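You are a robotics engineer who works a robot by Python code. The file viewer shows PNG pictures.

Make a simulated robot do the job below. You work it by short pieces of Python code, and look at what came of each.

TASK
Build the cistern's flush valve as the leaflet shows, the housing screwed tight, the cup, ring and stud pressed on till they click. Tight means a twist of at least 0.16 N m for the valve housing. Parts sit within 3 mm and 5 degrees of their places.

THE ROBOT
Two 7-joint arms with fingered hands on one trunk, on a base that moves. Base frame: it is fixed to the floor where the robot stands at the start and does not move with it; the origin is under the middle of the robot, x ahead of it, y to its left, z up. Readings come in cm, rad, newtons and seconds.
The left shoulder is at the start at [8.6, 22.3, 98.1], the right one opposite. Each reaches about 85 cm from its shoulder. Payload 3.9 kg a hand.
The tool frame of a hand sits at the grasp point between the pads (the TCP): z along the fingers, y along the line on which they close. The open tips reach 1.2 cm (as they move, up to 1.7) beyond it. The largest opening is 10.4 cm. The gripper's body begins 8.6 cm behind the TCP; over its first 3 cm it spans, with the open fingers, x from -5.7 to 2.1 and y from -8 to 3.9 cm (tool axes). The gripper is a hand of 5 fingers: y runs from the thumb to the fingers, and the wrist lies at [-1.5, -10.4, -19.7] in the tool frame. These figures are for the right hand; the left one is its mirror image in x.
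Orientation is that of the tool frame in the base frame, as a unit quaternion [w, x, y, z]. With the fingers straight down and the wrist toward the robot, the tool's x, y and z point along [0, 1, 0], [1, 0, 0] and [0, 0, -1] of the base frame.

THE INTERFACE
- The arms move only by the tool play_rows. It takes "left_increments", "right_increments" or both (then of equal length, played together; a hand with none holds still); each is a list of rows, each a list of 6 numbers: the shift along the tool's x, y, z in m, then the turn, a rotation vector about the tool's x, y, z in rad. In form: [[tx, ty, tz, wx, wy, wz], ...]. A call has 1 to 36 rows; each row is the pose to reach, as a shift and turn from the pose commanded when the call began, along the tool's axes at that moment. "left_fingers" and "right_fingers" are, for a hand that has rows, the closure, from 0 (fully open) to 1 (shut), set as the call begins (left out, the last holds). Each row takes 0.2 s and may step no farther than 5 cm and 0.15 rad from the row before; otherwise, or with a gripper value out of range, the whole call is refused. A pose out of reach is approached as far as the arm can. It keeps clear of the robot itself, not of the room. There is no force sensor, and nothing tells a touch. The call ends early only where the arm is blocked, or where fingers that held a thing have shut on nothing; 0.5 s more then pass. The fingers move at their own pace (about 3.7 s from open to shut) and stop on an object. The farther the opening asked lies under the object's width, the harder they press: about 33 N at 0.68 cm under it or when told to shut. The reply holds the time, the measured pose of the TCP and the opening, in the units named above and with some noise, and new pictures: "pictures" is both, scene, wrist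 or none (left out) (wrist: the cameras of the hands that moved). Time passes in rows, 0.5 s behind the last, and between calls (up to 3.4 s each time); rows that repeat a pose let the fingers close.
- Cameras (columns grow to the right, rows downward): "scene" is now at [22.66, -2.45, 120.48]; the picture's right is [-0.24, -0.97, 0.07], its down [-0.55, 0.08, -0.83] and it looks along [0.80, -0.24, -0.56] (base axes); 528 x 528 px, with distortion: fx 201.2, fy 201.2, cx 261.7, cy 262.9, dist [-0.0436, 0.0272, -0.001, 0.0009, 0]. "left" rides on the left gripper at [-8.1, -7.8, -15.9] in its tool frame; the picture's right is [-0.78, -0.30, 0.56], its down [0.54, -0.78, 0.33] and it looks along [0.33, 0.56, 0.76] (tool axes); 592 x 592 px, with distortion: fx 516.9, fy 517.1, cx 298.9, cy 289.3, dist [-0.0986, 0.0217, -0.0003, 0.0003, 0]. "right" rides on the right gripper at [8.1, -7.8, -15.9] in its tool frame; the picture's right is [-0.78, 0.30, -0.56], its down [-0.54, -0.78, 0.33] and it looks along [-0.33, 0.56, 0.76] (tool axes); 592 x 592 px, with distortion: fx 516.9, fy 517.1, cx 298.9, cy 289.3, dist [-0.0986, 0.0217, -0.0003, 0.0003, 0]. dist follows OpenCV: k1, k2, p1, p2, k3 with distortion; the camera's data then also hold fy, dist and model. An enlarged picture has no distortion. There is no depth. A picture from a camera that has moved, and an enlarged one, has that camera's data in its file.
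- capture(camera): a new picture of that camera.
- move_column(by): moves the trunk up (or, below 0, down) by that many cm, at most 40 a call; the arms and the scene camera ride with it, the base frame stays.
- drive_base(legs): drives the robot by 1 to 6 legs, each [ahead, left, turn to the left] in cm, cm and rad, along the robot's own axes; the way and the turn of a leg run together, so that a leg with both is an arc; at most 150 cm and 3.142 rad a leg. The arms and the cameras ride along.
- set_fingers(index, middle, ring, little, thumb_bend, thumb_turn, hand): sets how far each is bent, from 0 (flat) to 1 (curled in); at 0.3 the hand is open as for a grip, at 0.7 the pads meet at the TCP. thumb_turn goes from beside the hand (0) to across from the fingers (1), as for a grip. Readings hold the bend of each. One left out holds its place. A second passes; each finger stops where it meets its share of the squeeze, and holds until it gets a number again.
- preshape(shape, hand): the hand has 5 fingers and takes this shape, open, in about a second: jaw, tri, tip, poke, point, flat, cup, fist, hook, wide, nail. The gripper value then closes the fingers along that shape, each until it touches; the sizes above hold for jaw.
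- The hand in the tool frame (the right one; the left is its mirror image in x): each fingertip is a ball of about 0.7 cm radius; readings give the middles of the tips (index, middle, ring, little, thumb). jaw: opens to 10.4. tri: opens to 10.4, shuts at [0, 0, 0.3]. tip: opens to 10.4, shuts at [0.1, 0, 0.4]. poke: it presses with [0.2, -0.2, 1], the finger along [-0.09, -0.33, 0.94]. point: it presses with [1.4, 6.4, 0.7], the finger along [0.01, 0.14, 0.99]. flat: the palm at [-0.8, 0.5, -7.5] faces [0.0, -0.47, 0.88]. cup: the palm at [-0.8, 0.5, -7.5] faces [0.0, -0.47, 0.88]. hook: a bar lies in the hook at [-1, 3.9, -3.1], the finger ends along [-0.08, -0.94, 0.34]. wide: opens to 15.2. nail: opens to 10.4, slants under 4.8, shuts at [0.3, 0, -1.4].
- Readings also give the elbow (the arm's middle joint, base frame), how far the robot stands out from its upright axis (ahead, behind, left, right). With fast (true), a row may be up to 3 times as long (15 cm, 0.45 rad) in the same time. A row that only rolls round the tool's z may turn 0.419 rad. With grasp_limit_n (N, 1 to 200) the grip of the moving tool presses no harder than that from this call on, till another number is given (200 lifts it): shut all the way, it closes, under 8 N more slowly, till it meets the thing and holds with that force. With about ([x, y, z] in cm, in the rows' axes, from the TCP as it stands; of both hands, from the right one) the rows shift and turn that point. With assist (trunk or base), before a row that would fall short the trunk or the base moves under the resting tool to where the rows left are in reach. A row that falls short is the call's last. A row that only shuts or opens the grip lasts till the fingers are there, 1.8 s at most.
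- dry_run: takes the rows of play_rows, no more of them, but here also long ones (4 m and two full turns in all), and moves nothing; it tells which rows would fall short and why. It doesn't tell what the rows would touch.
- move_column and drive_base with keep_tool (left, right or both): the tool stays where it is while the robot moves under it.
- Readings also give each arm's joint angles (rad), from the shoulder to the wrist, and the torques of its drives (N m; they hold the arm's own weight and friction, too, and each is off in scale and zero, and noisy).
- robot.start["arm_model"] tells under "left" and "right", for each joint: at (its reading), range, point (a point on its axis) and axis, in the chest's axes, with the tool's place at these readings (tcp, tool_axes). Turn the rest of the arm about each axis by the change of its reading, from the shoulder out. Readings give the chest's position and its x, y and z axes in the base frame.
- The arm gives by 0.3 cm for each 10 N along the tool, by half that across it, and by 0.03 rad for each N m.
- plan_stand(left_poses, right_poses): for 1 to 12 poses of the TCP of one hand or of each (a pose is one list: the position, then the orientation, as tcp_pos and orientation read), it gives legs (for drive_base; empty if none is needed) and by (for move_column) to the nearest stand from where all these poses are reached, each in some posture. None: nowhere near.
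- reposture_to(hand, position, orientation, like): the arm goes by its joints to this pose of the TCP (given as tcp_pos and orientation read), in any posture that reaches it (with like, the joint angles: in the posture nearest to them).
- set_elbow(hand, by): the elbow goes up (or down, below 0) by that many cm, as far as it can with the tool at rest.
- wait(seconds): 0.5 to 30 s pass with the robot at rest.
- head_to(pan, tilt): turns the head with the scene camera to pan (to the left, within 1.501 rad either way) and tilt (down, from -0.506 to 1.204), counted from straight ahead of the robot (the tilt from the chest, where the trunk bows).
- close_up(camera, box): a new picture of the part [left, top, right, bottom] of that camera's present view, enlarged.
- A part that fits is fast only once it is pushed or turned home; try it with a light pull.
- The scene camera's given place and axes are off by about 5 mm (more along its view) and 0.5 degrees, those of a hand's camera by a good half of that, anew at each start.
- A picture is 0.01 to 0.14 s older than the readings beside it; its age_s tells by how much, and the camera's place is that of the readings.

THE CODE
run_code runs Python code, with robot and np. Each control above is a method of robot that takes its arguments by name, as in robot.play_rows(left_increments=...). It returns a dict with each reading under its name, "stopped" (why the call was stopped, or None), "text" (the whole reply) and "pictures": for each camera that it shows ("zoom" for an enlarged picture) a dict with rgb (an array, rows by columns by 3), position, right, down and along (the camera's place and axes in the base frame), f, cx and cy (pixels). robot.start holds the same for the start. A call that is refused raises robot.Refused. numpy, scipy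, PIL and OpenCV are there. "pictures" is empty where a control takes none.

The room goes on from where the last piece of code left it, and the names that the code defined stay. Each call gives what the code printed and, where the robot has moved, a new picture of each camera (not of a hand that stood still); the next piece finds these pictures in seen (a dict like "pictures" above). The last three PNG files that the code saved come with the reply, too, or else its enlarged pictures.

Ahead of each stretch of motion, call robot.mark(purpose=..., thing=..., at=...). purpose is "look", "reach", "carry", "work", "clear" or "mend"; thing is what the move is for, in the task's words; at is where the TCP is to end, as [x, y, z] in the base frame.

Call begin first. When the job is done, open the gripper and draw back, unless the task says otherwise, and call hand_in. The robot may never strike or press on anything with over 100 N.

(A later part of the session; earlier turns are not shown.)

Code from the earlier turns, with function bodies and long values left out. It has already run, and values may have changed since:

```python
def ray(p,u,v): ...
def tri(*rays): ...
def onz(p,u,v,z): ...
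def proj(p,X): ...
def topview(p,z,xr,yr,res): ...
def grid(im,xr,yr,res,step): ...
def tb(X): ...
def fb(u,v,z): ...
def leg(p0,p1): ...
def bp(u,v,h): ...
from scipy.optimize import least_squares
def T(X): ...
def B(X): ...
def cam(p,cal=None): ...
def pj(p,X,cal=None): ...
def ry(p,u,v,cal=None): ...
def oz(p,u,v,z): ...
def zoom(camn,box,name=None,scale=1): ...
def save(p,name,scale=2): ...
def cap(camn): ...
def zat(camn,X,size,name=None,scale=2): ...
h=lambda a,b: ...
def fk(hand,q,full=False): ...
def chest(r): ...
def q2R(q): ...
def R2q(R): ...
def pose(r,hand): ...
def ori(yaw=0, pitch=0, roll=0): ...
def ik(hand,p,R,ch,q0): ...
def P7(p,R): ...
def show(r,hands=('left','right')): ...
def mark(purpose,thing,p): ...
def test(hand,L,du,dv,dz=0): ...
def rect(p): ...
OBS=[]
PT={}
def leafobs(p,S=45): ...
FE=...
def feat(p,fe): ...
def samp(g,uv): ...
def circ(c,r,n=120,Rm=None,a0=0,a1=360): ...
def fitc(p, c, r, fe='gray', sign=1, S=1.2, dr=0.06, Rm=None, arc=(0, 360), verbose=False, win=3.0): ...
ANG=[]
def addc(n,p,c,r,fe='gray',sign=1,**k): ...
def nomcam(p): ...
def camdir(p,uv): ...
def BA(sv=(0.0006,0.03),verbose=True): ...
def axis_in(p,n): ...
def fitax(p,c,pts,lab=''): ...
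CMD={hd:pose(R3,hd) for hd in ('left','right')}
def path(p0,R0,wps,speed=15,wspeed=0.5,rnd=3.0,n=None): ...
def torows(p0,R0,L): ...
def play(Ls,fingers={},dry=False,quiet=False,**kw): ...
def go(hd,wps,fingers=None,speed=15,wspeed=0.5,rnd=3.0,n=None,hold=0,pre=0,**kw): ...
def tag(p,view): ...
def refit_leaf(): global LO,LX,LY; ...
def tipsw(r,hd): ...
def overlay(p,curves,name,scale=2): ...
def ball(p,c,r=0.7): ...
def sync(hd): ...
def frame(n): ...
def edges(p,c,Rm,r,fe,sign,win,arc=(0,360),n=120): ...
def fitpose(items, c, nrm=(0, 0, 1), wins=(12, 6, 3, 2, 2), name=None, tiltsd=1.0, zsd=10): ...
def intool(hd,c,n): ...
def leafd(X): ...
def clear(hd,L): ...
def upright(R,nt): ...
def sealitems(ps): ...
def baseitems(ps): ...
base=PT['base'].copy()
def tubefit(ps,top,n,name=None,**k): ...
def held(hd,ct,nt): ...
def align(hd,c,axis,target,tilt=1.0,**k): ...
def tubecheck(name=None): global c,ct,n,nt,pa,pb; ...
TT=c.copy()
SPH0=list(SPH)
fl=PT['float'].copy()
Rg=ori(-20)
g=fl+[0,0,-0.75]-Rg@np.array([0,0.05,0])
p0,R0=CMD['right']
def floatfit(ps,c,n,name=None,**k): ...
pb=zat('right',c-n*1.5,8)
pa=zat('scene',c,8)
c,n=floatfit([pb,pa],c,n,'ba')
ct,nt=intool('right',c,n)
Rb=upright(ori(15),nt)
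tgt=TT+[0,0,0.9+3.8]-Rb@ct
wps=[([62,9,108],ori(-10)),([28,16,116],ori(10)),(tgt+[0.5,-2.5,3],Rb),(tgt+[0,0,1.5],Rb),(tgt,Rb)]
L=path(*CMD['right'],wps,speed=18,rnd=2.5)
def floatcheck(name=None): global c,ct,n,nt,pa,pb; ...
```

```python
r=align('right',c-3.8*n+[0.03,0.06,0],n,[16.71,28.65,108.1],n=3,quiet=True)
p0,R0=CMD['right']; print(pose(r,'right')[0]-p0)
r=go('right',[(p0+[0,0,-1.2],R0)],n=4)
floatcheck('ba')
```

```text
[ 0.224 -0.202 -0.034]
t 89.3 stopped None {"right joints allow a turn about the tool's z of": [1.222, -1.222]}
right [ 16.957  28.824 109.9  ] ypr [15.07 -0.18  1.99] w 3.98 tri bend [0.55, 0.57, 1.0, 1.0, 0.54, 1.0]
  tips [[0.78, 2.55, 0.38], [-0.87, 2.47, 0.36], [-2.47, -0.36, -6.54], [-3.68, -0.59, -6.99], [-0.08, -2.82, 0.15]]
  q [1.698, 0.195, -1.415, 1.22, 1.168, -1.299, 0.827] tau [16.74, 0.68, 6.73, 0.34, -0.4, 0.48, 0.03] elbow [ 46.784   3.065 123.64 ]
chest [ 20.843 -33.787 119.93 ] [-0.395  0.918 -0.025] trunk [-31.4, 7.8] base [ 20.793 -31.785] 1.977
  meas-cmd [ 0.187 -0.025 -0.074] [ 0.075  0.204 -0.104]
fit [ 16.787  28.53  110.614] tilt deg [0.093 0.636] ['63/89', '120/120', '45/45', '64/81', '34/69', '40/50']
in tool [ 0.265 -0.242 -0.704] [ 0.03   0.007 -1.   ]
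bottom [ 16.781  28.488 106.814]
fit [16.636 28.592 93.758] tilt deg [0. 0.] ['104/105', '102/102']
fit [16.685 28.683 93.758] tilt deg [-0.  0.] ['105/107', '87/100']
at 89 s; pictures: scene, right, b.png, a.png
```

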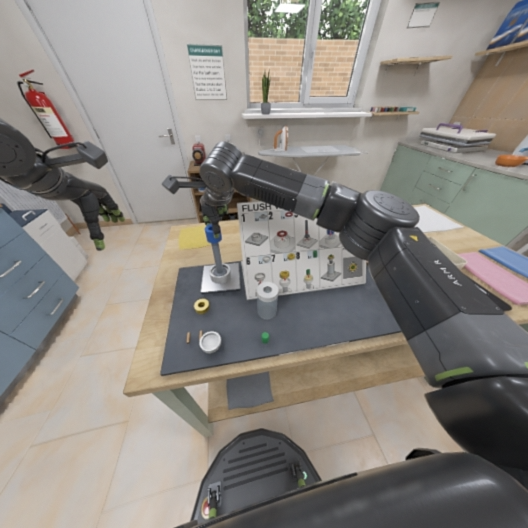

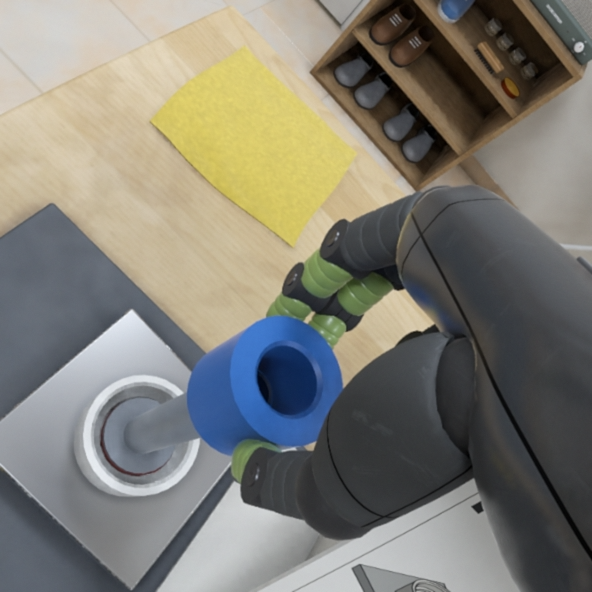

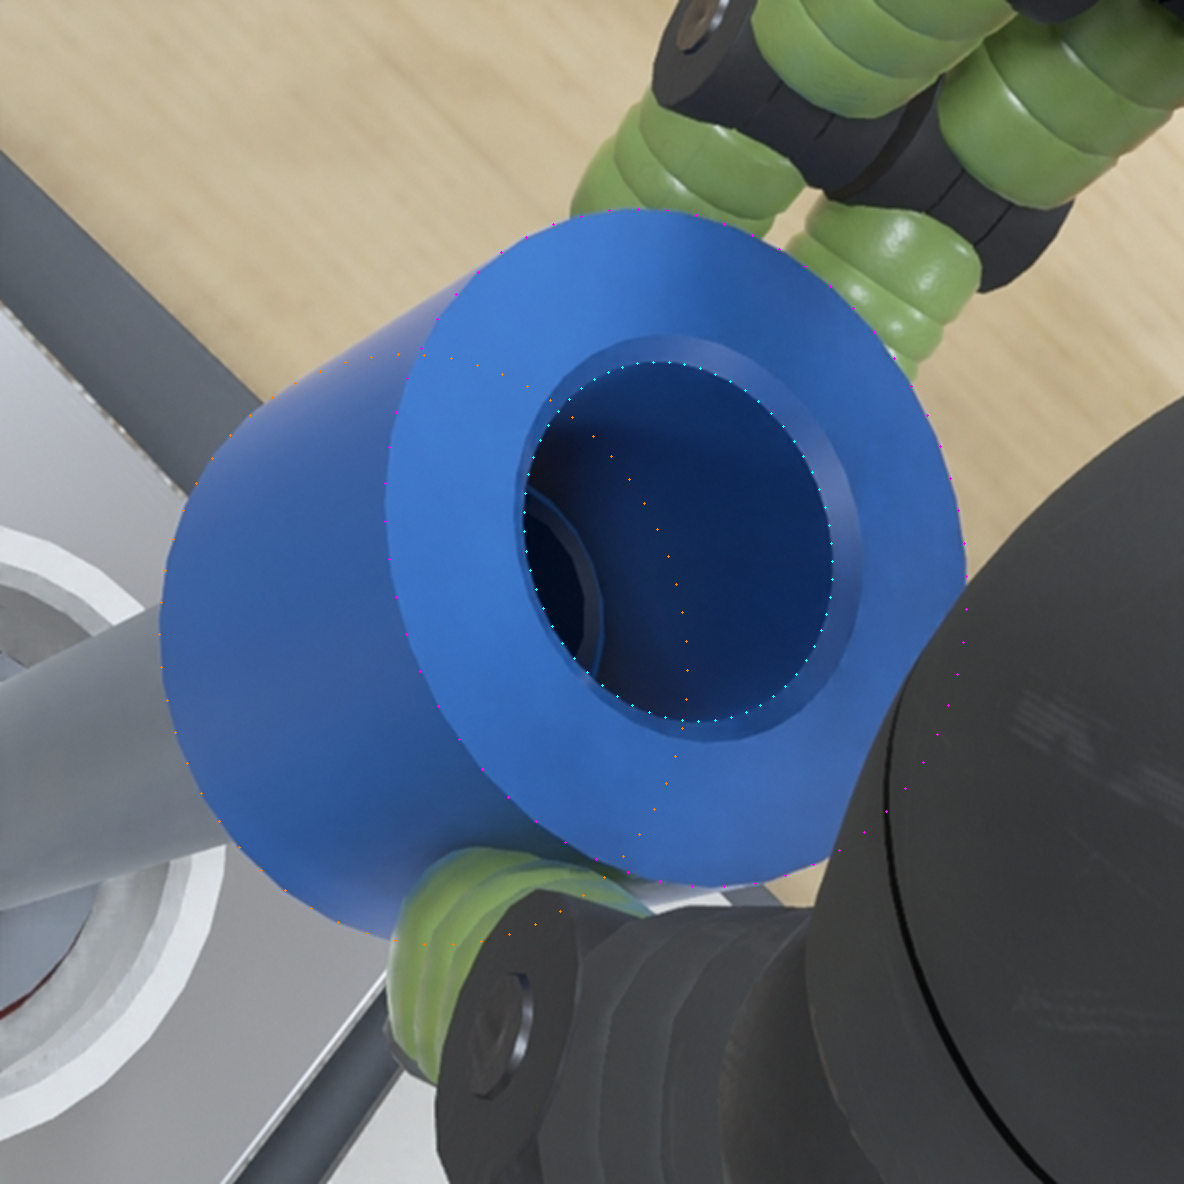

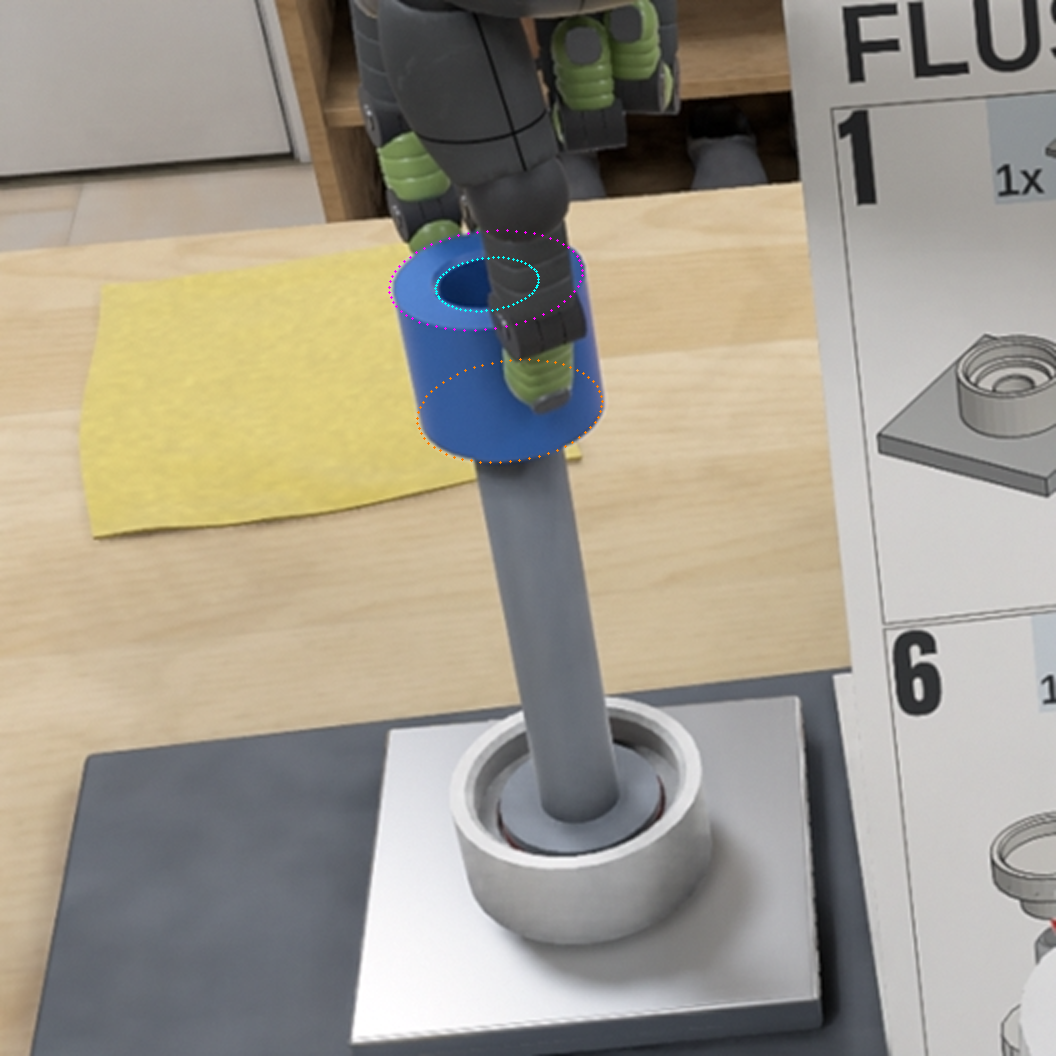

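```python
p0,R0=CMD['right']
r=go('right',[(p0+[-0.1,0.08,-6.2],R0)],speed=5)
pb=zoom('right',[170,230,470,530],'b',2); pa=zat('scene',base+[0,0,9],20,'a')
clear('right',[CMD['right']])
```

```text
t 91.5 stopped None {"right joints allow a turn about the tool's z of": [1.222, -1.396]}
right [ 16.779  28.809 103.76 ] ypr [15.07 -0.18  1.99] w 3.84 tri bend [0.55, 0.56, 1.0, 1.0, 0.55, 1.0]
  tips [[0.9, 2.57, 0.41], [-0.87, 2.47, 0.36], [-2.47, -0.36, -6.54], [-3.68, -0.59, -6.99], [-0.12, -2.92, 0.32]]
  q [1.609, 0.209, -1.475, 1.257, 1.096, -1.211, 0.883] tau [16.82, -0.4, 6.78, 0.47, -0.49, 0.47, 0.09] elbow [ 47.471   3.167 120.78 ]
chest [ 20.895 -33.872 120.16 ] [-0.395  0.918 -0.025] trunk [-31.4, 7.8] base [ 20.793 -31.785] 1.977
  meas-cmd [ 0.108 -0.12  -0.014] [ 0.075  0.204 -0.104]
leaflet clearance (cm,row,sphere) (np.float64(2.4), 0, 6)
at 92 s; pictures: scene, right, b.png, a.png
```

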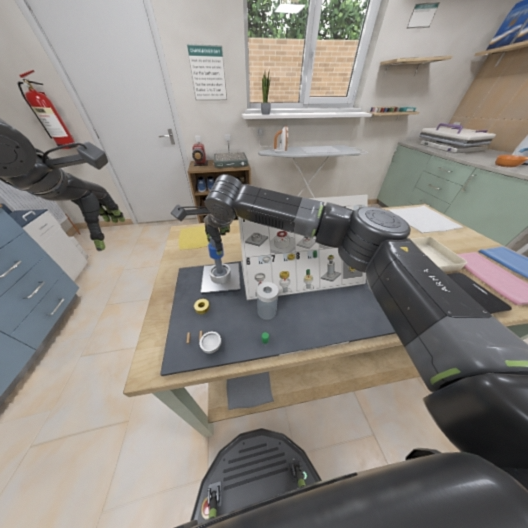

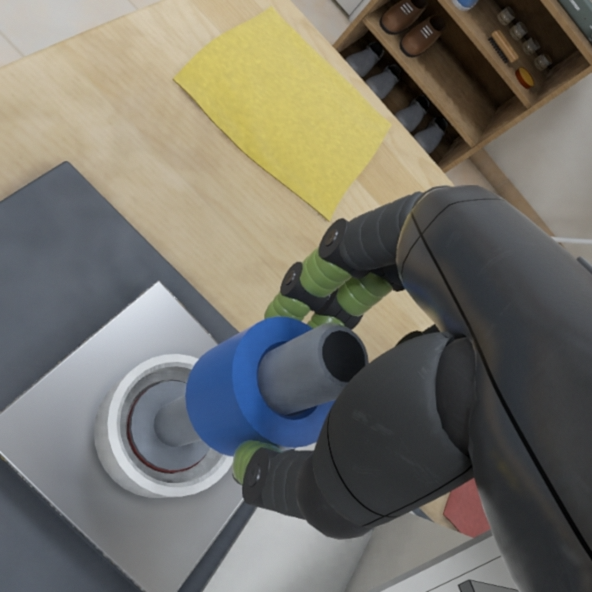

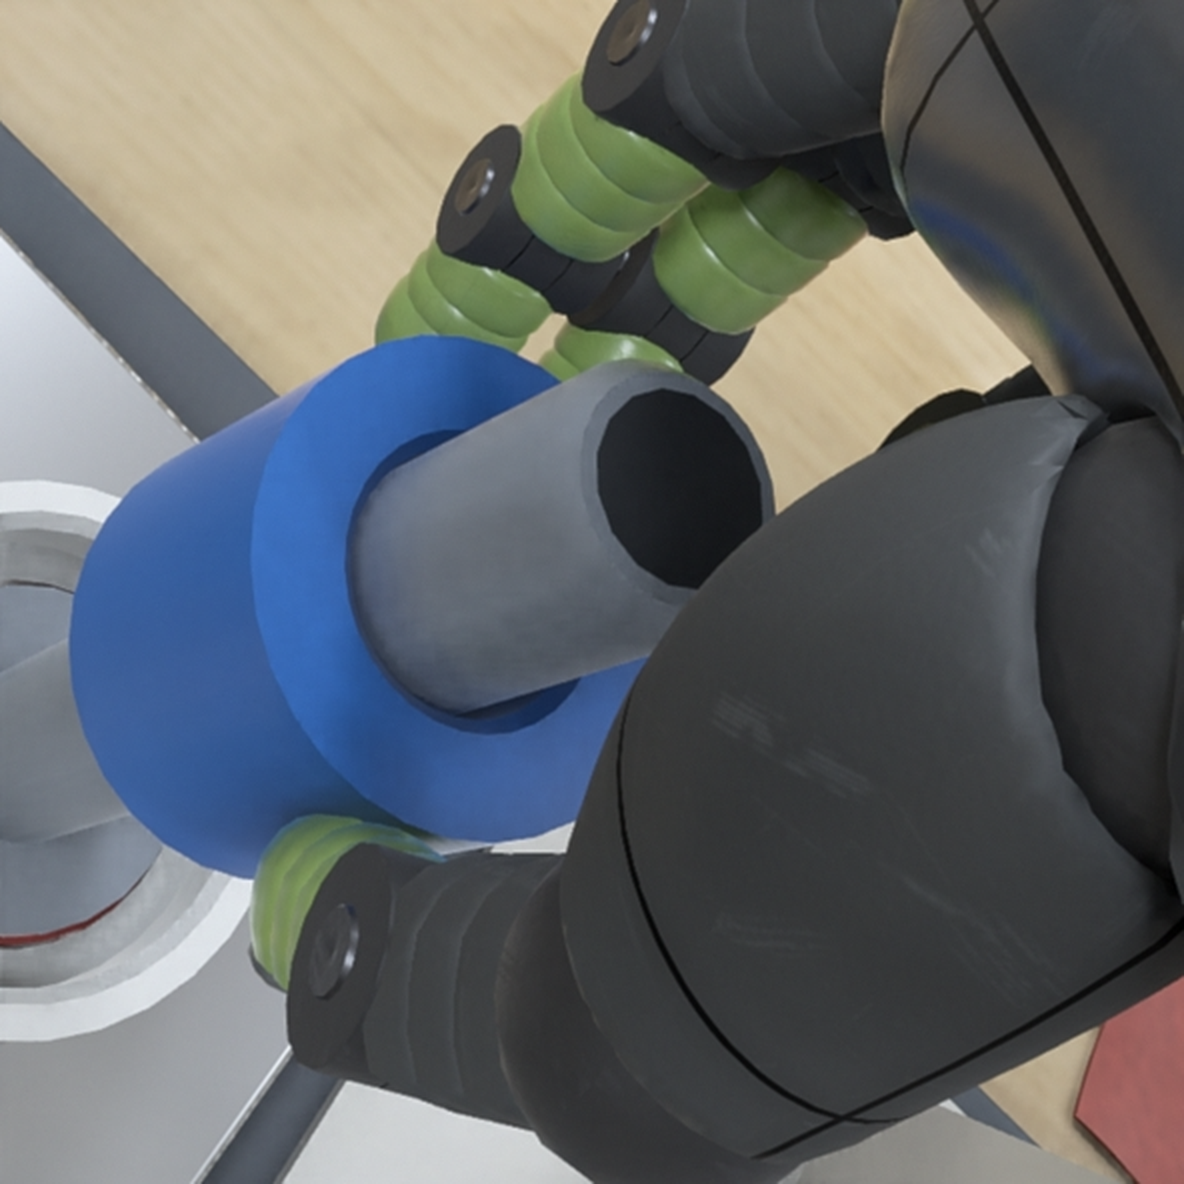

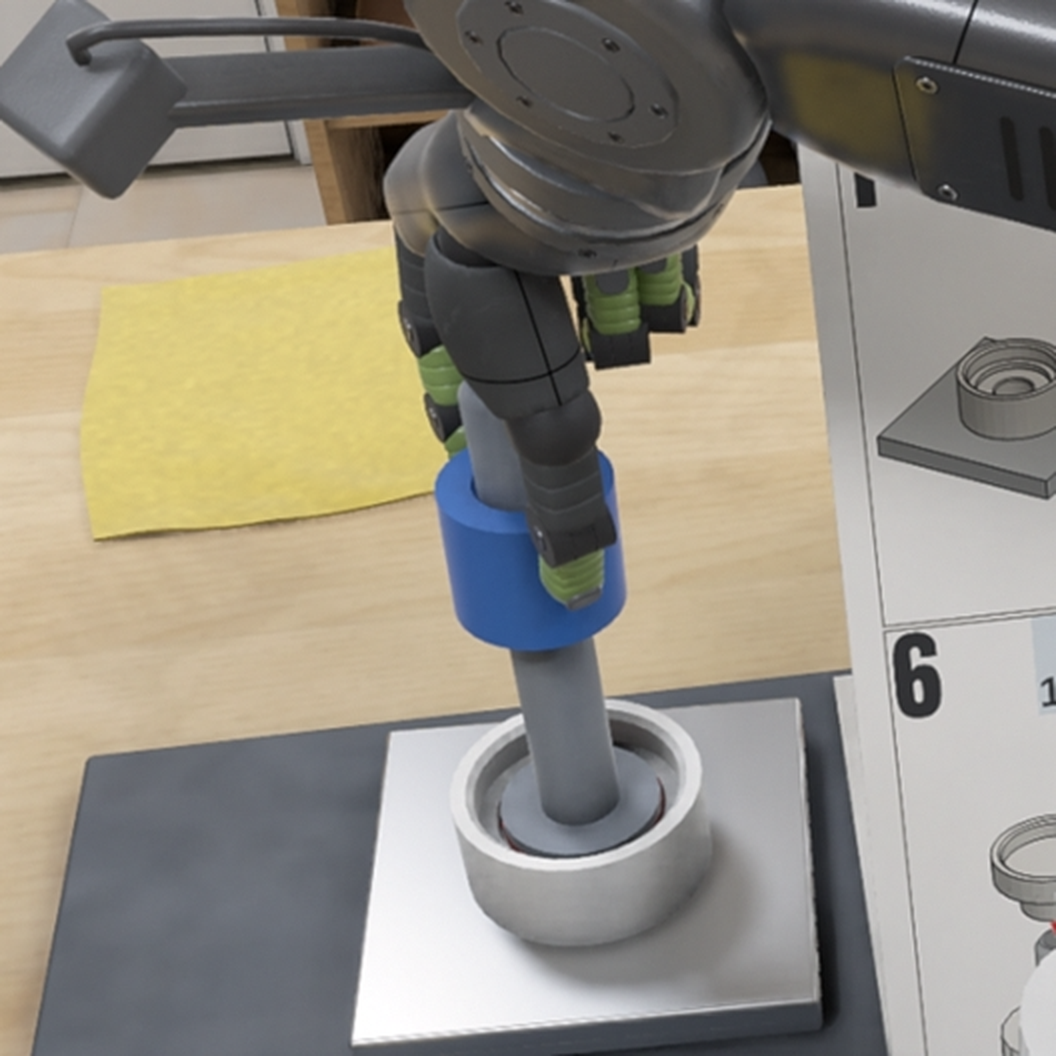

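```python
p,R=pose(r,'right')
for a,b in (((850,800),(495,320)),((740,920),(520,370)),((1080,640),(470,265))):
    X,e=tri(ry(pb,*h(*a)),ry(pa,*h(*b))); print(R.T@(X-p),e)
# silhouette rays of the thumb's root in the tool frame
for q in ((700,590),(800,495),(900,440),(1050,398)):
    o,d=ry(pb,*h(*q)); o=R.T@(o-p); d=R.T@d
    print(q,[o+d*(x-o[0])/d[0] for x in (2,1.3,0.5)])
```

```text
[ 0.908 -3.432 -7.54 ] [np.float64(0.16380844484246448), np.float64(0.16380844484249174)]
[ 0.579 -3.886 -6.402] [np.float64(0.14164888602418765), np.float64(0.14164888602417344)]
[ 1.073 -2.838 -8.895] [np.float64(0.029106614774444182), np.float64(0.029106614774466397)]
(700, 590) [array([ 2.   , -2.645, -6.978]), array([ 1.3  , -2.032, -5.929]), array([ 0.5  , -1.333, -4.731])]
(800, 495) [array([ 2.   , -2.2  , -7.661]), array([ 1.3  , -1.532, -6.697]), array([ 0.5  , -0.769, -5.595])]
(900, 440) [array([ 2.   , -2.054, -8.386]), array([ 1.3  , -1.368, -7.512]), array([ 0.5  , -0.584, -6.513])]
(1050, 398) [array([ 2.   , -2.115, -9.413]), array([ 1.3  , -1.437, -8.666]), array([ 0.5  , -0.662, -7.813])]
at 92 s; pictures: none, as the robot has not moved
```

```python
p0,R0=CMD['right']
r=go('right',[(p0+[-0.03,0.03,-2.3],R0)],speed=4)
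mark('clear','blue float',p0+[0,0,7])
p0,R0=CMD['right']
r=play({'right':[(p0,R0)]},{'right':0.42})
pb=zoom('right',[70,230,400,560],'b',2); pa=zat('scene',base+[0,0,7],20,'a')
```

```text
t 92.9 stopped None {"right joints allow a turn about the tool's z of": [1.222, -1.396]}
right [ 16.751  29.09  101.46 ] ypr [15.07 -0.18  1.99] w 3.84 tri bend [0.55, 0.56, 1.0, 1.0, 0.55, 1.0]
  tips [[0.9, 2.57, 0.41], [-0.87, 2.47, 0.36], [-2.47, -0.36, -6.54], [-3.68, -0.59, -6.99], [-0.12, -2.92, 0.32]]
  q [1.569, 0.208, -1.489, 1.255, 1.059, -1.18, 0.897] tau [16.67, -0.71, 6.83, 0.82, -0.5, 0.47, 0.1] elbow [ 47.15    2.876 119.48 ]
chest [ 20.895 -33.872 120.16 ] [-0.395  0.918 -0.025] trunk [-31.4, 7.8] base [ 20.793 -31.785] 1.977
  meas-cmd [ 0.11   0.13  -0.014] [ 0.075  0.204 -0.104]
t 94.4 stopped None {"right joints allow a turn about the tool's z of": [1.222, -1.396]}
right [ 16.712  29.073 101.45 ] ypr [15.07 -0.18  1.99] w 5.91 tri bend [0.47, 0.47, 0.96, 0.97, 0.48, 1.0]
  tips [[0.83, 3.67, 0.42], [-0.9, 3.66, 0.35], [-2.47, -0.69, -5.63], [-3.72, -0.84, -6.33], [0.03, -3.85, 0.3]]
  q [1.569, 0.206, -1.489, 1.255, 1.059, -1.18, 0.897] tau [17.09, 0.03, 6.96, 0.63, -0.43, 0.42, 0.06] elbow [ 47.15    2.876 119.48 ]
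chest [ 20.895 -33.872 120.16 ] [-0.395  0.918 -0.025] trunk [-31.4, 7.8] base [ 20.793 -31.785] 1.977
  meas-cmd [ 0.072  0.114 -0.024] [ 0.075  0.204 -0.104]
at 94 s; pictures: scene, right, b.png, a.png
```

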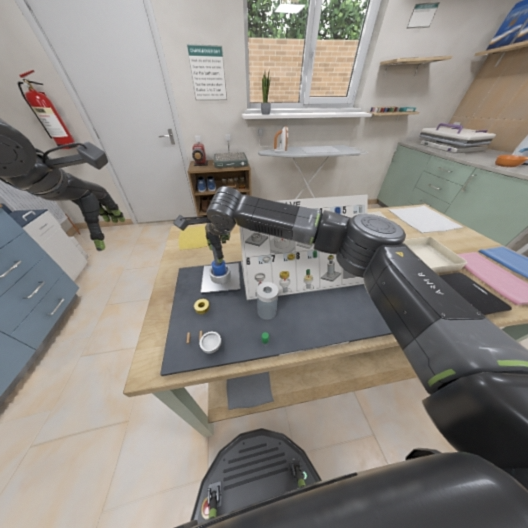

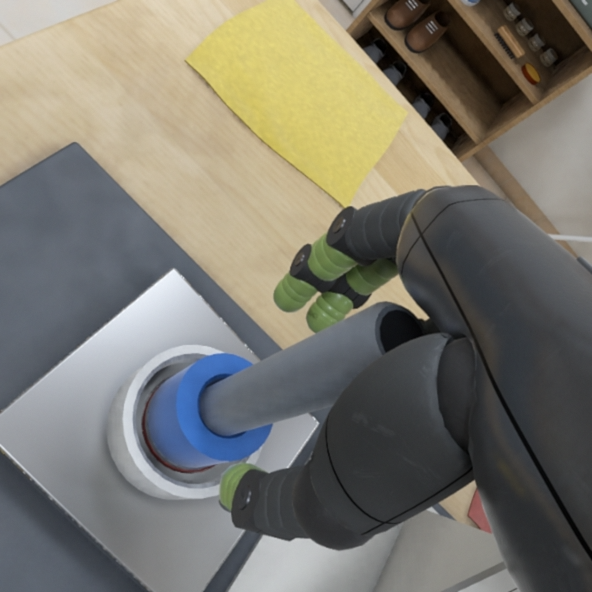

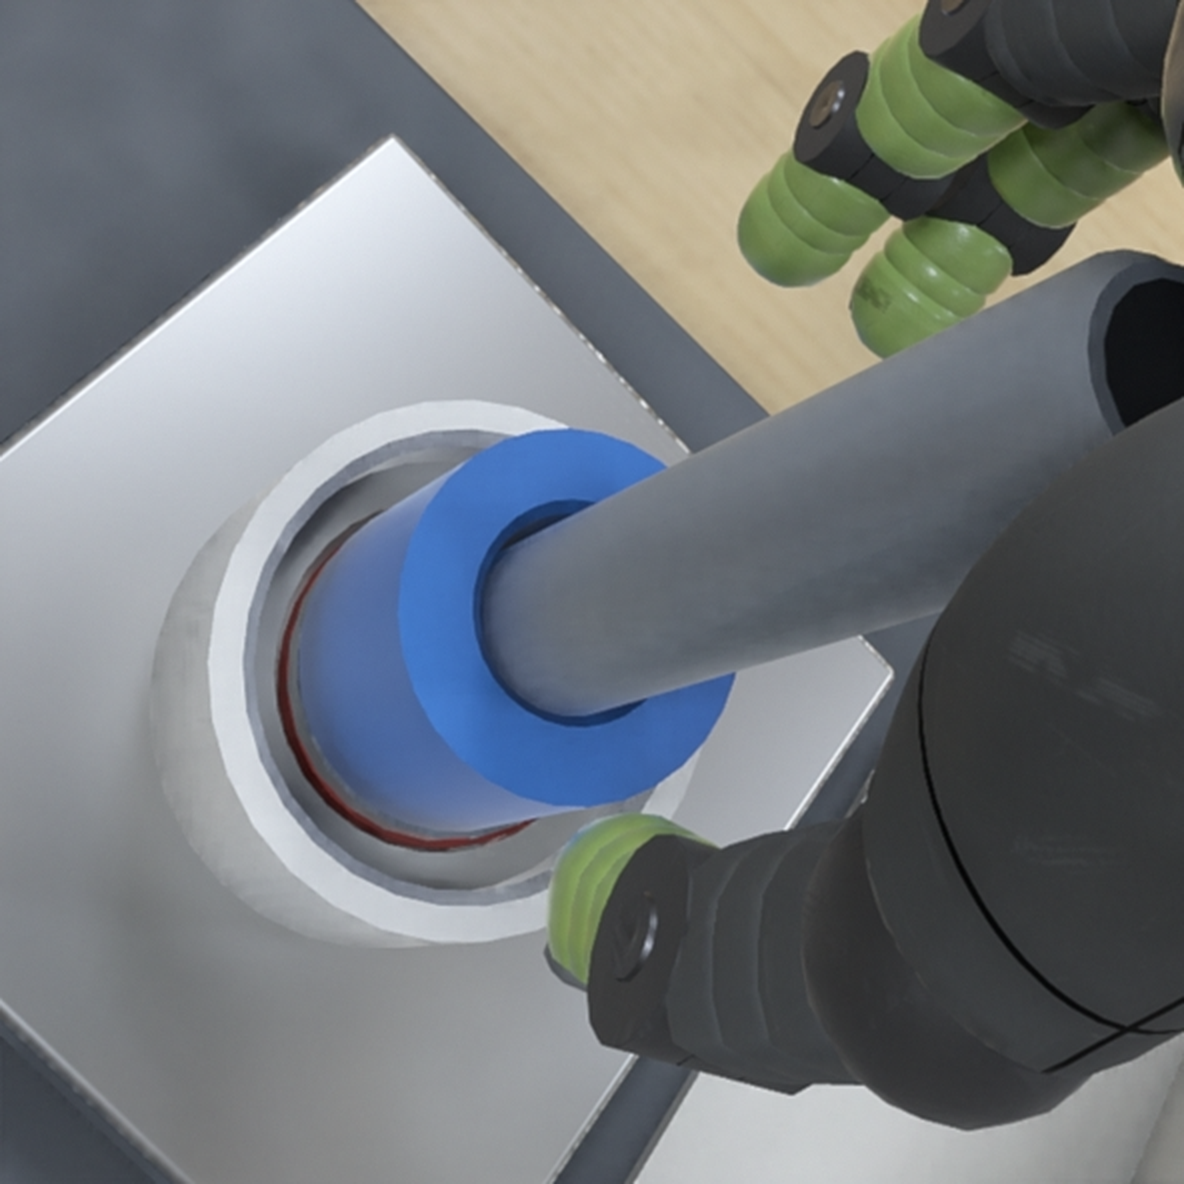

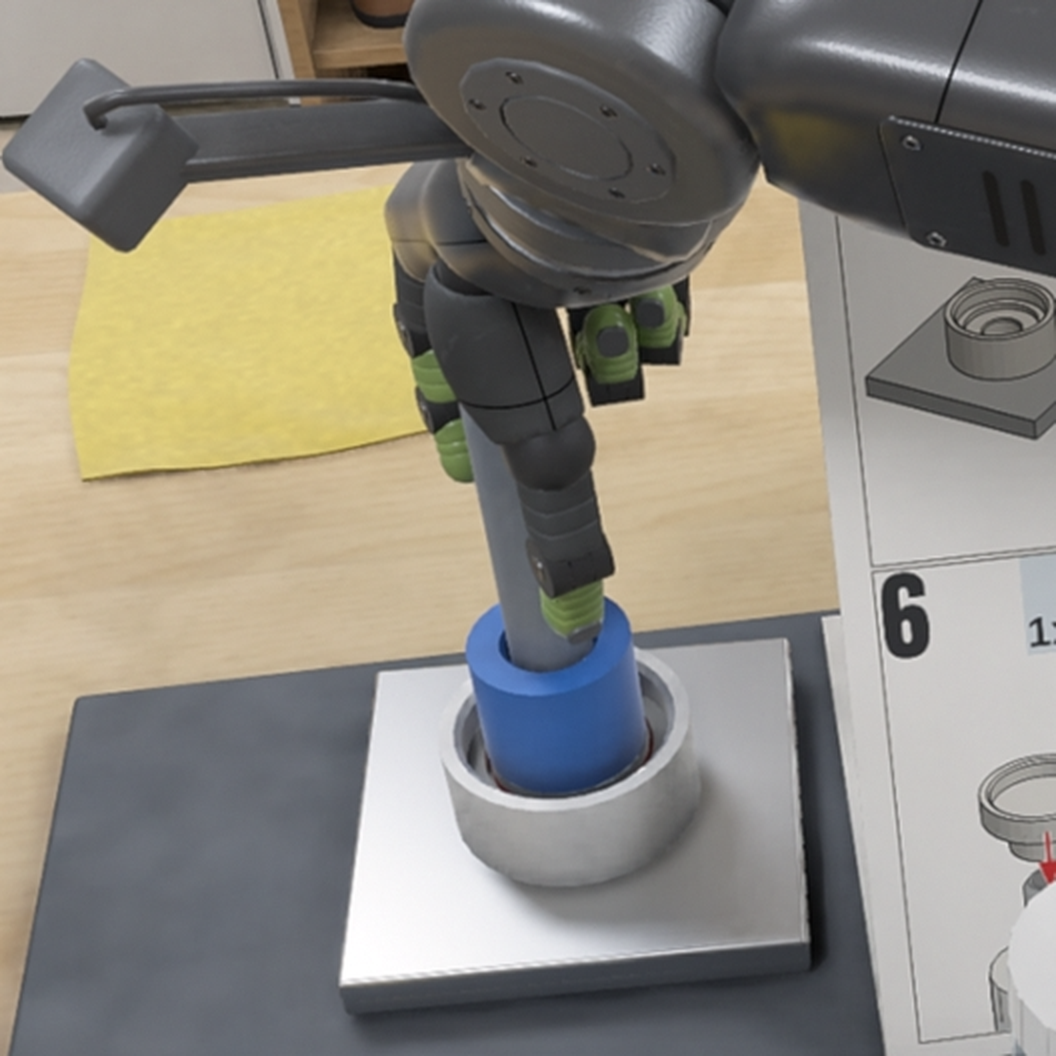

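```python
hs=PT['hous'].copy(); sync('right'); sync('left')
p0,R0=CMD['right']
LR_=path(p0,R0,[(p0+[0,-0.1,10],R0),([24,20,115],ori(25,3)),([50,10,113],ori(60,15))],speed=16,rnd=2.5)
Rg=ori(-35)
LL_=path(*CMD['left'],[([15,12,112],ori(-20)),(hs+[0,0,4.5],Rg)],speed=16,rnd=5)
n_=len(LR_)+5
LL_=[CMD['left']]*(n_-len(LL_))+LL_; LR_=LR_+[LR_[-1]]*5
clear('right',LR_); clear('left',LL_)
def handgap(A,Bb):
    return min((round(np.linalg.norm(pa_+Ra@np.array(c1)-pb_-Rb_@(np.array(c2)*[-1,1,1]))-r1-r2,1),k) for k,((pa_,Ra),(pb_,Rb_)) in enumerate(zip(A,Bb)) for c1,r1 in SPH0 for c2,r2 in SPH0)
print(n_,handgap(LR_,LL_))
play({'right':LR_,'left':LL_},dry=True)
```

```text
leaflet clearance (cm,row,sphere) (np.float64(1.7), 0, 6)
leaflet clearance (cm,row,sphere) (np.float64(8.0), 25, 3)
26 (np.float64(6.6), 5)
26 every row is in reach
left fingertips at the last pose, as now bent (base frame): [[94.6, -3.1, 103.7], [93.0, -2.6, 103.6], [91.4, -2.1, 104.0], [89.8, -2.1, 105.9], [91.4, -14.4, 103.8]]
right fingertips at the last pose, as now bent (base frame): [[108.4, -4.0, 113.7], [108.6, -2.2, 113.6], [114.6, -1.4, 118.4], [115.0, -0.3, 119.0], [115.7, -4.1, 111.8]]
at 94 s; pictures: scene
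```

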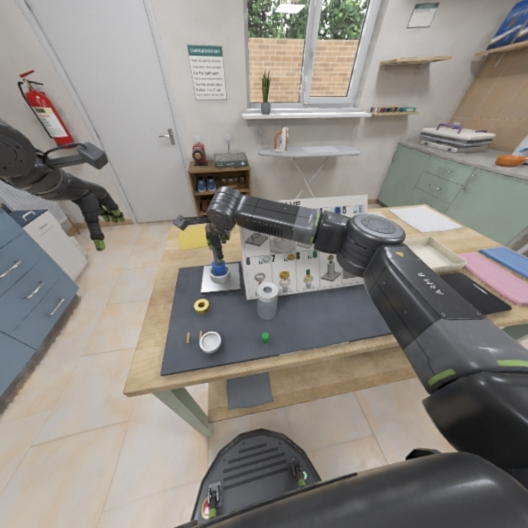

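```python
mark('reach','valve housing',hs-[0,0,0.6])
robot.preshape(shape='tri',hand='left')
r=play({'right':LR_,'left':LL_},{'left':0.25})
pl=tag(zat('left',hs-[0,0,3],11,'b'),'left12'); addc('hous',pl,hs,2.928,S=0.6)
pr=tag(zat('right',base+[0,0,7],18,'a'),'right12'); addc('base',pr,base,3.595,S=0.4)
for nm in ('stud','cup','ring','base'): print(nm,pj(cap('left'),PT[nm]),pj(cap('right'),PT[nm]))
```

```text
t 101.7 stopped None {"left joints allow a turn about the tool's z of": [2.269, -2.094], "right joints allow a turn about the tool's z of": [3.491, -2.618]}
right [ 50.089   9.929 112.99 ] ypr [59.91 14.97  0.27] w 5.91 tri bend [0.47, 0.46, 0.95, 0.96, 0.48, 1.0]
  tips [[0.83, 3.67, 0.42], [-0.9, 3.66, 0.35], [-2.52, -0.75, -5.51], [-3.57, -0.84, -6.16], [0.03, -3.85, 0.3]]
  q [1.426, 1.445, -1.073, 1.897, 2.142, -1.117, -0.592] tau [7.44, 1.46, 7.09, -0.08, 0.42, 0.66, 0.07] elbow [ 75.385 -22.796 119.94 ]
left [ 30.058  12.491 103.79 ] ypr [-35.01  -0.09  -0.24] w 7.84 tri bend [0.4, 0.4, 0.95, 0.96, 0.4, 0.99]
  tips [[-0.76, 4.56, 0.4], [0.87, 4.62, 0.42], [2.5, -0.69, -5.48], [3.58, -0.8, -6.19], [0.01, -4.73, 0.26]]
  q [1.511, 0.208, -1.365, 1.775, 1.021, -1.367, 0.92] tau [16.17, 0.58, 6.64, 0.21, -0.57, 0.31, 0.01] elbow [ -7.185   1.614 117.71 ]
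chest [ 21.326 -33.926 120.03 ] [-0.395  0.918 -0.024] trunk [-31.4, 7.8] base [ 20.793 -31.785] 1.977
  meas-cmd [ 0.089 -0.071 -0.01 ] [-0.245  0.103 -0.024]
  meas-cmd [-0.055  0.008 -0.178] [-0.21  -0.147 -0.012]
hous left12 [30.107 12.572 99.468] r 2.939 n 134 med 0.33
base right12 [16.435 28.804 93.758] r 3.667 n 66 med 0.26
stud [[569.861 573.627]] [[-25.182 219.702]]
cup [[404.974 826.046]] [[-4.71  99.113]]
ring [[224.054 667.96 ]] [[122.318 129.178]]
base [[141.933 479.815]] [[234.796 181.958]]
at 102 s; pictures: scene, right, left, b.png, a.png
```

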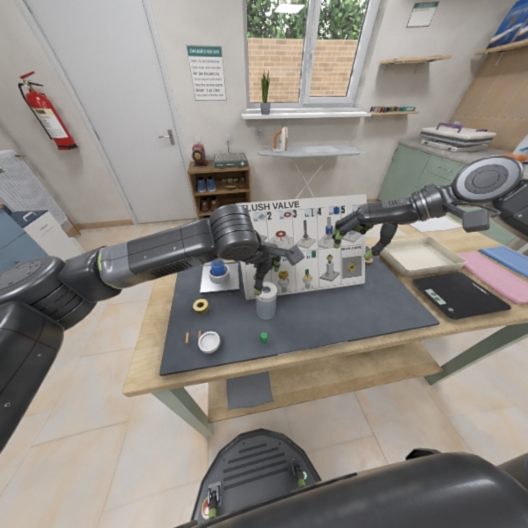

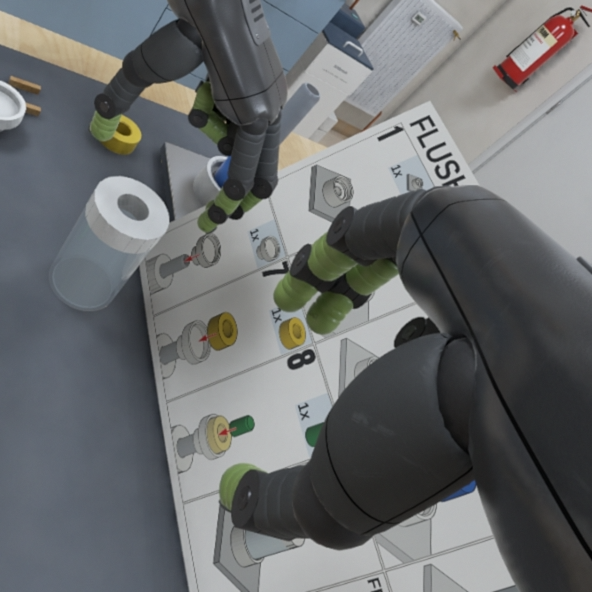

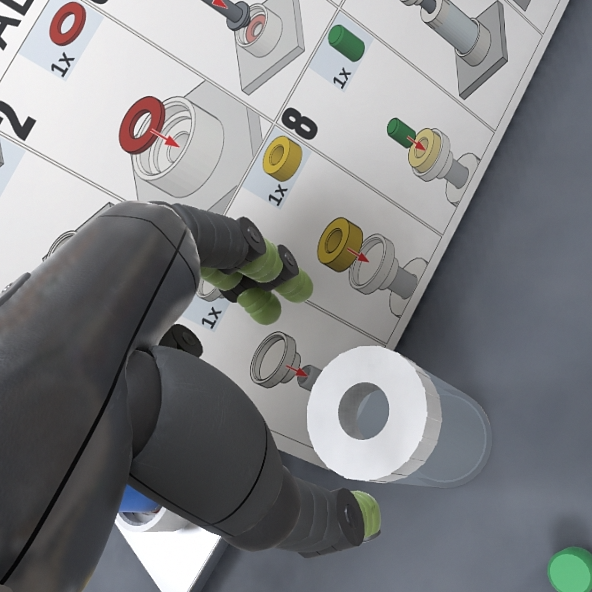

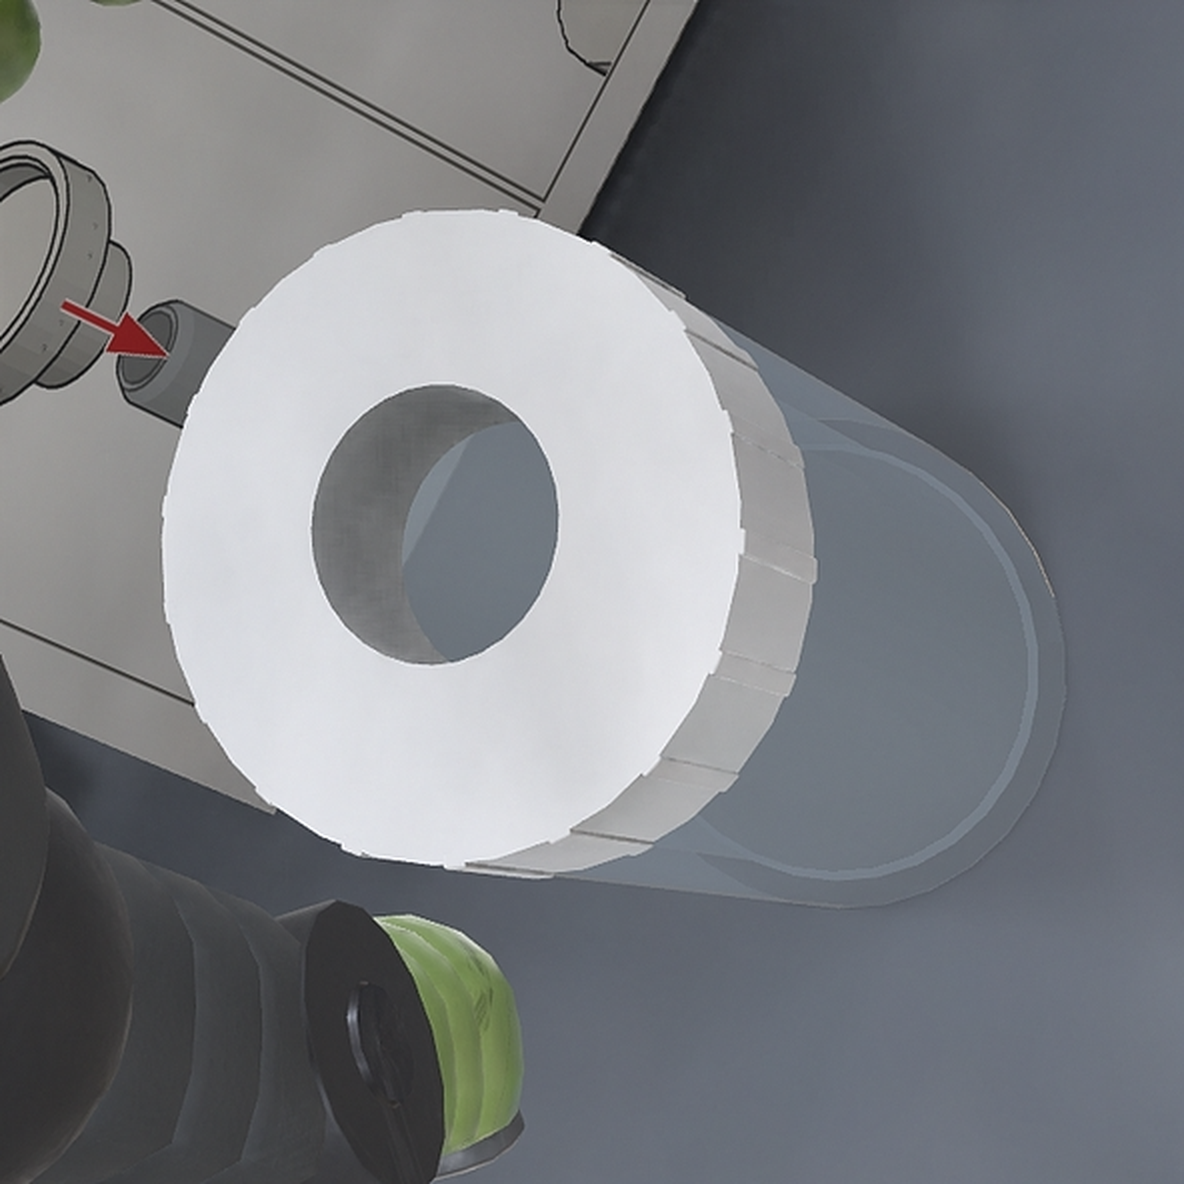

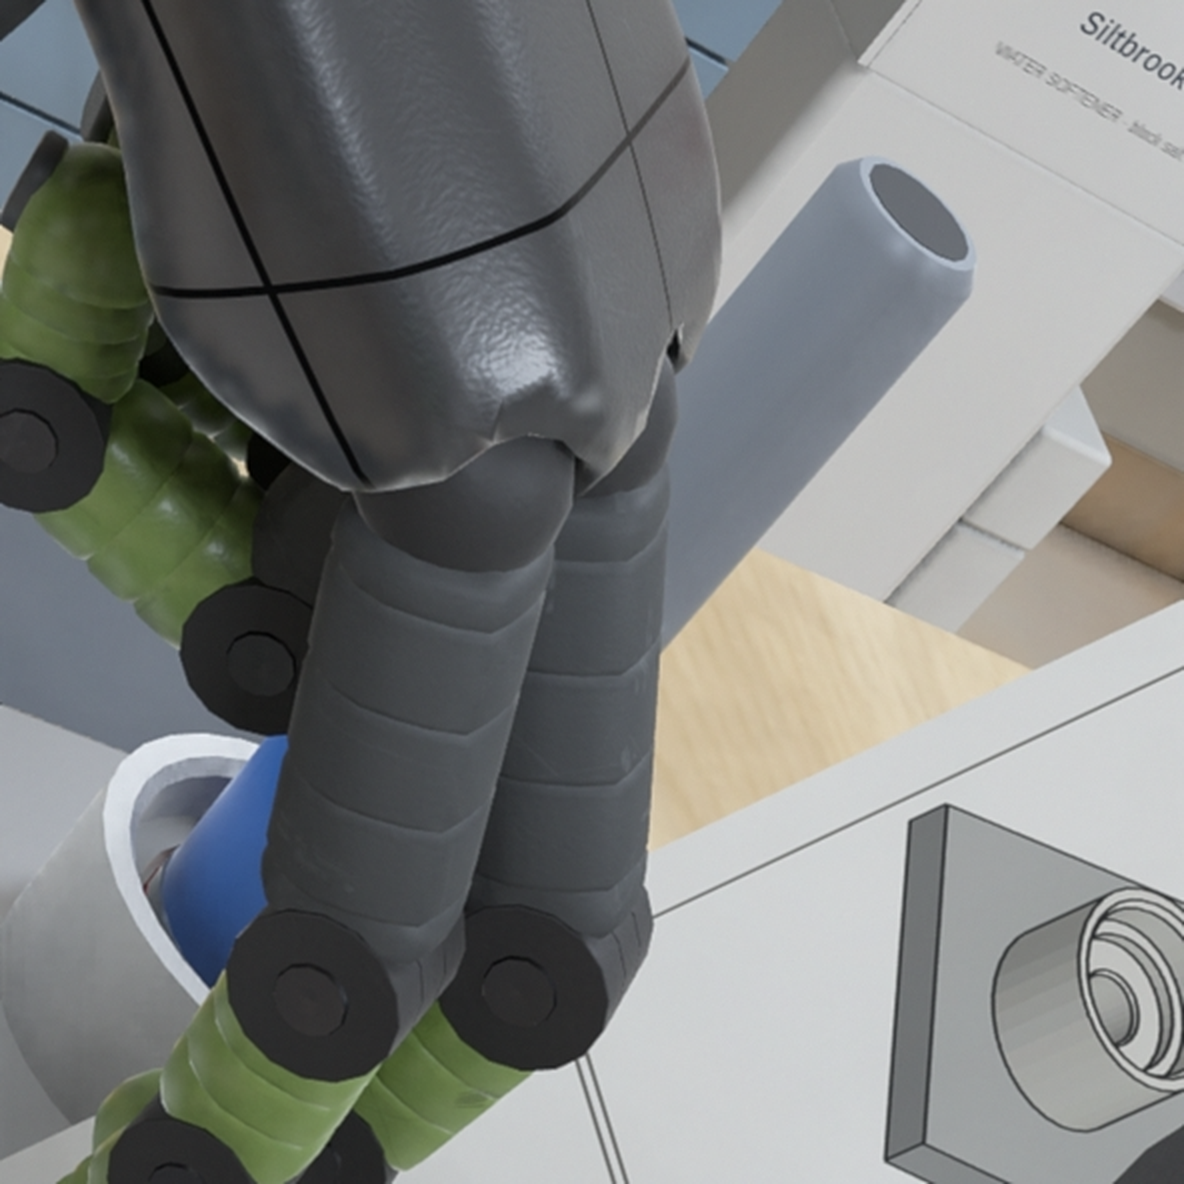

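```python
def drop(p,n):
    OBS[:]=[o for o in OBS if not(o[0] is p and o[1]==n)]; ANG[:]=[o for o in ANG if not(o[0] is p and o[1]==n)]
drop(pr,'base')
print([leafobs(tag(zoom('left',b),'left12')) for b in ([0,0,300,300],[250,0,550,300])],[leafobs(tag(zoom('right',b),'right12')) for b in ([130,90,430,390],[130,290,430,590])])
addc('stud',tag(zoom('left',[492,492,592,592]),'left12'),PT['stud'],0.86,'green',S=0.4)
pr2=tag(zat('right',hs-[0,0,4],14),'right12'); addc('hous',pr2,hs,2.928,S=0.4)
pa=tag(zat('scene',TT,8),'scene12')
BA(verbose=False)
base=PT['base'].copy(); hs=PT['hous'].copy()
def fitax2(p,c,pts,z0,r0,lab=''):
    def f(x): return [np.linalg.norm((oz(p,*h(*q),x[0])-c)[:2])-x[1] for q in pts]
    s=least_squares(f,[z0,r0]); print(lab,'z %.2f (d %.2f) r %.3f'%(s.x[0],s.x[0]-c[2],s.x[1]),np.round(s.fun,2))
c=axis_in(pl,'hous')
fitax2(pl,c,[(1066,660),(840,908),(960,467),(1010,828)],89,2.9,'bottom outer')
fitax2(pl,c,[(1026,660),(840,871),(830,456),(975,800)],89,2.9,'bottom inner')
fitax2(pl,c,[(1038,660),(840,881),(830,446),(983,808)],89,2.9,'bottom chamfer')
fitax2(pl,c,[(402,555),(500,425),(440,657)],98,1.2,'hole bottom')
fitc(pr,TT,0.795,'blue',-1,S=0.4,verbose=True)
save(pr2,'a')
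```

```text
[9, 9] [12, 6]
stud left12 [27.821  3.29  91.992] r 0.851 n 135 med 0.21
hous right12 [29.927 12.493 99.468] r 2.933 n 140 med 0.22
scene [-0.143 -0.141  0.007] [-0.114  0.128 -0.319] sd [0.041 0.049 0.036] [0.056 0.101 0.075]
left [ 0.106 -0.041 -0.16 ] [ 0.005 -0.142 -0.019] sd [0.074 0.067 0.048] [0.076 0.078 0.098]
right [ 0.155  0.183 -0.354] [0.267 0.189 0.59 ] sd [0.049 0.048 0.04 ] [0.091 0.053 0.084]
stands [-0.277  0.112 -0.     0.091 -0.005  0.   ] rms 0.25420439301734055
base [16.666 28.611 93.864] sd [0.048 0.047 0.12 ] r 3.588 [0.3 0.5 0.7 0.4 0.4 0.1 0.2]
ring [10.464 17.089 90.989] sd [0.045 0.044 0.119] r 2.198 [0.7 0.4 0.1 0.6 1.  1.3 0.2]
cup [13.453  4.127 91.994] sd [0.043 0.042 0.118] r 2.702 [0.3 0.2 0.  0.4 0.5]
stud [27.854  3.208 92.15 ] sd [0.042 0.042 0.125] r 0.852 [0.4 0.5 0.6 0.3]
hous [30.119 12.416 99.572] sd [0.042 0.041 0.119] r 2.920 [0.5 0.4 0.5 0.4 0.1 0.3]
seal [69.103 12.441 89.605] sd [0.045 0.041 0.122] r 2.356 [0.6 0.1 0.5 0.8 0.7 0.5 0.2]
float [76.025  5.161 93.02 ] sd [0.053 0.04  0.123] r 2.290 [0.4 0.6 0.1 0.5 0.1]
flange [73.55  28.657 91.202] sd [0.049 0.052 0.127] r 2.291 [0.4 0.4 1.1 0.8 0.2]
tubetop [ 73.565  28.7   105.786] sd [0.05  0.049 0.124] r 0.795 [1.  0.5 0.1]
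bottom outer z 89.07 (d -10.50) r 2.891 [ 0.01  0.02 -0.01 -0.01]
bottom inner z 89.14 (d -10.43) r 2.453 [ 0.01  0.04 -0.02 -0.04]
bottom chamfer z 89.13 (d -10.45) r 2.575 [ 0.02  0.03 -0.02 -0.04]
hole bottom z 97.70 (d -1.87) r 1.277 [ 0.   -0.02  0.02]
right12 [ 16.492  28.757 107.747] r 0.803 n 160 med 0.19
at 102 s; pictures: a.png
```

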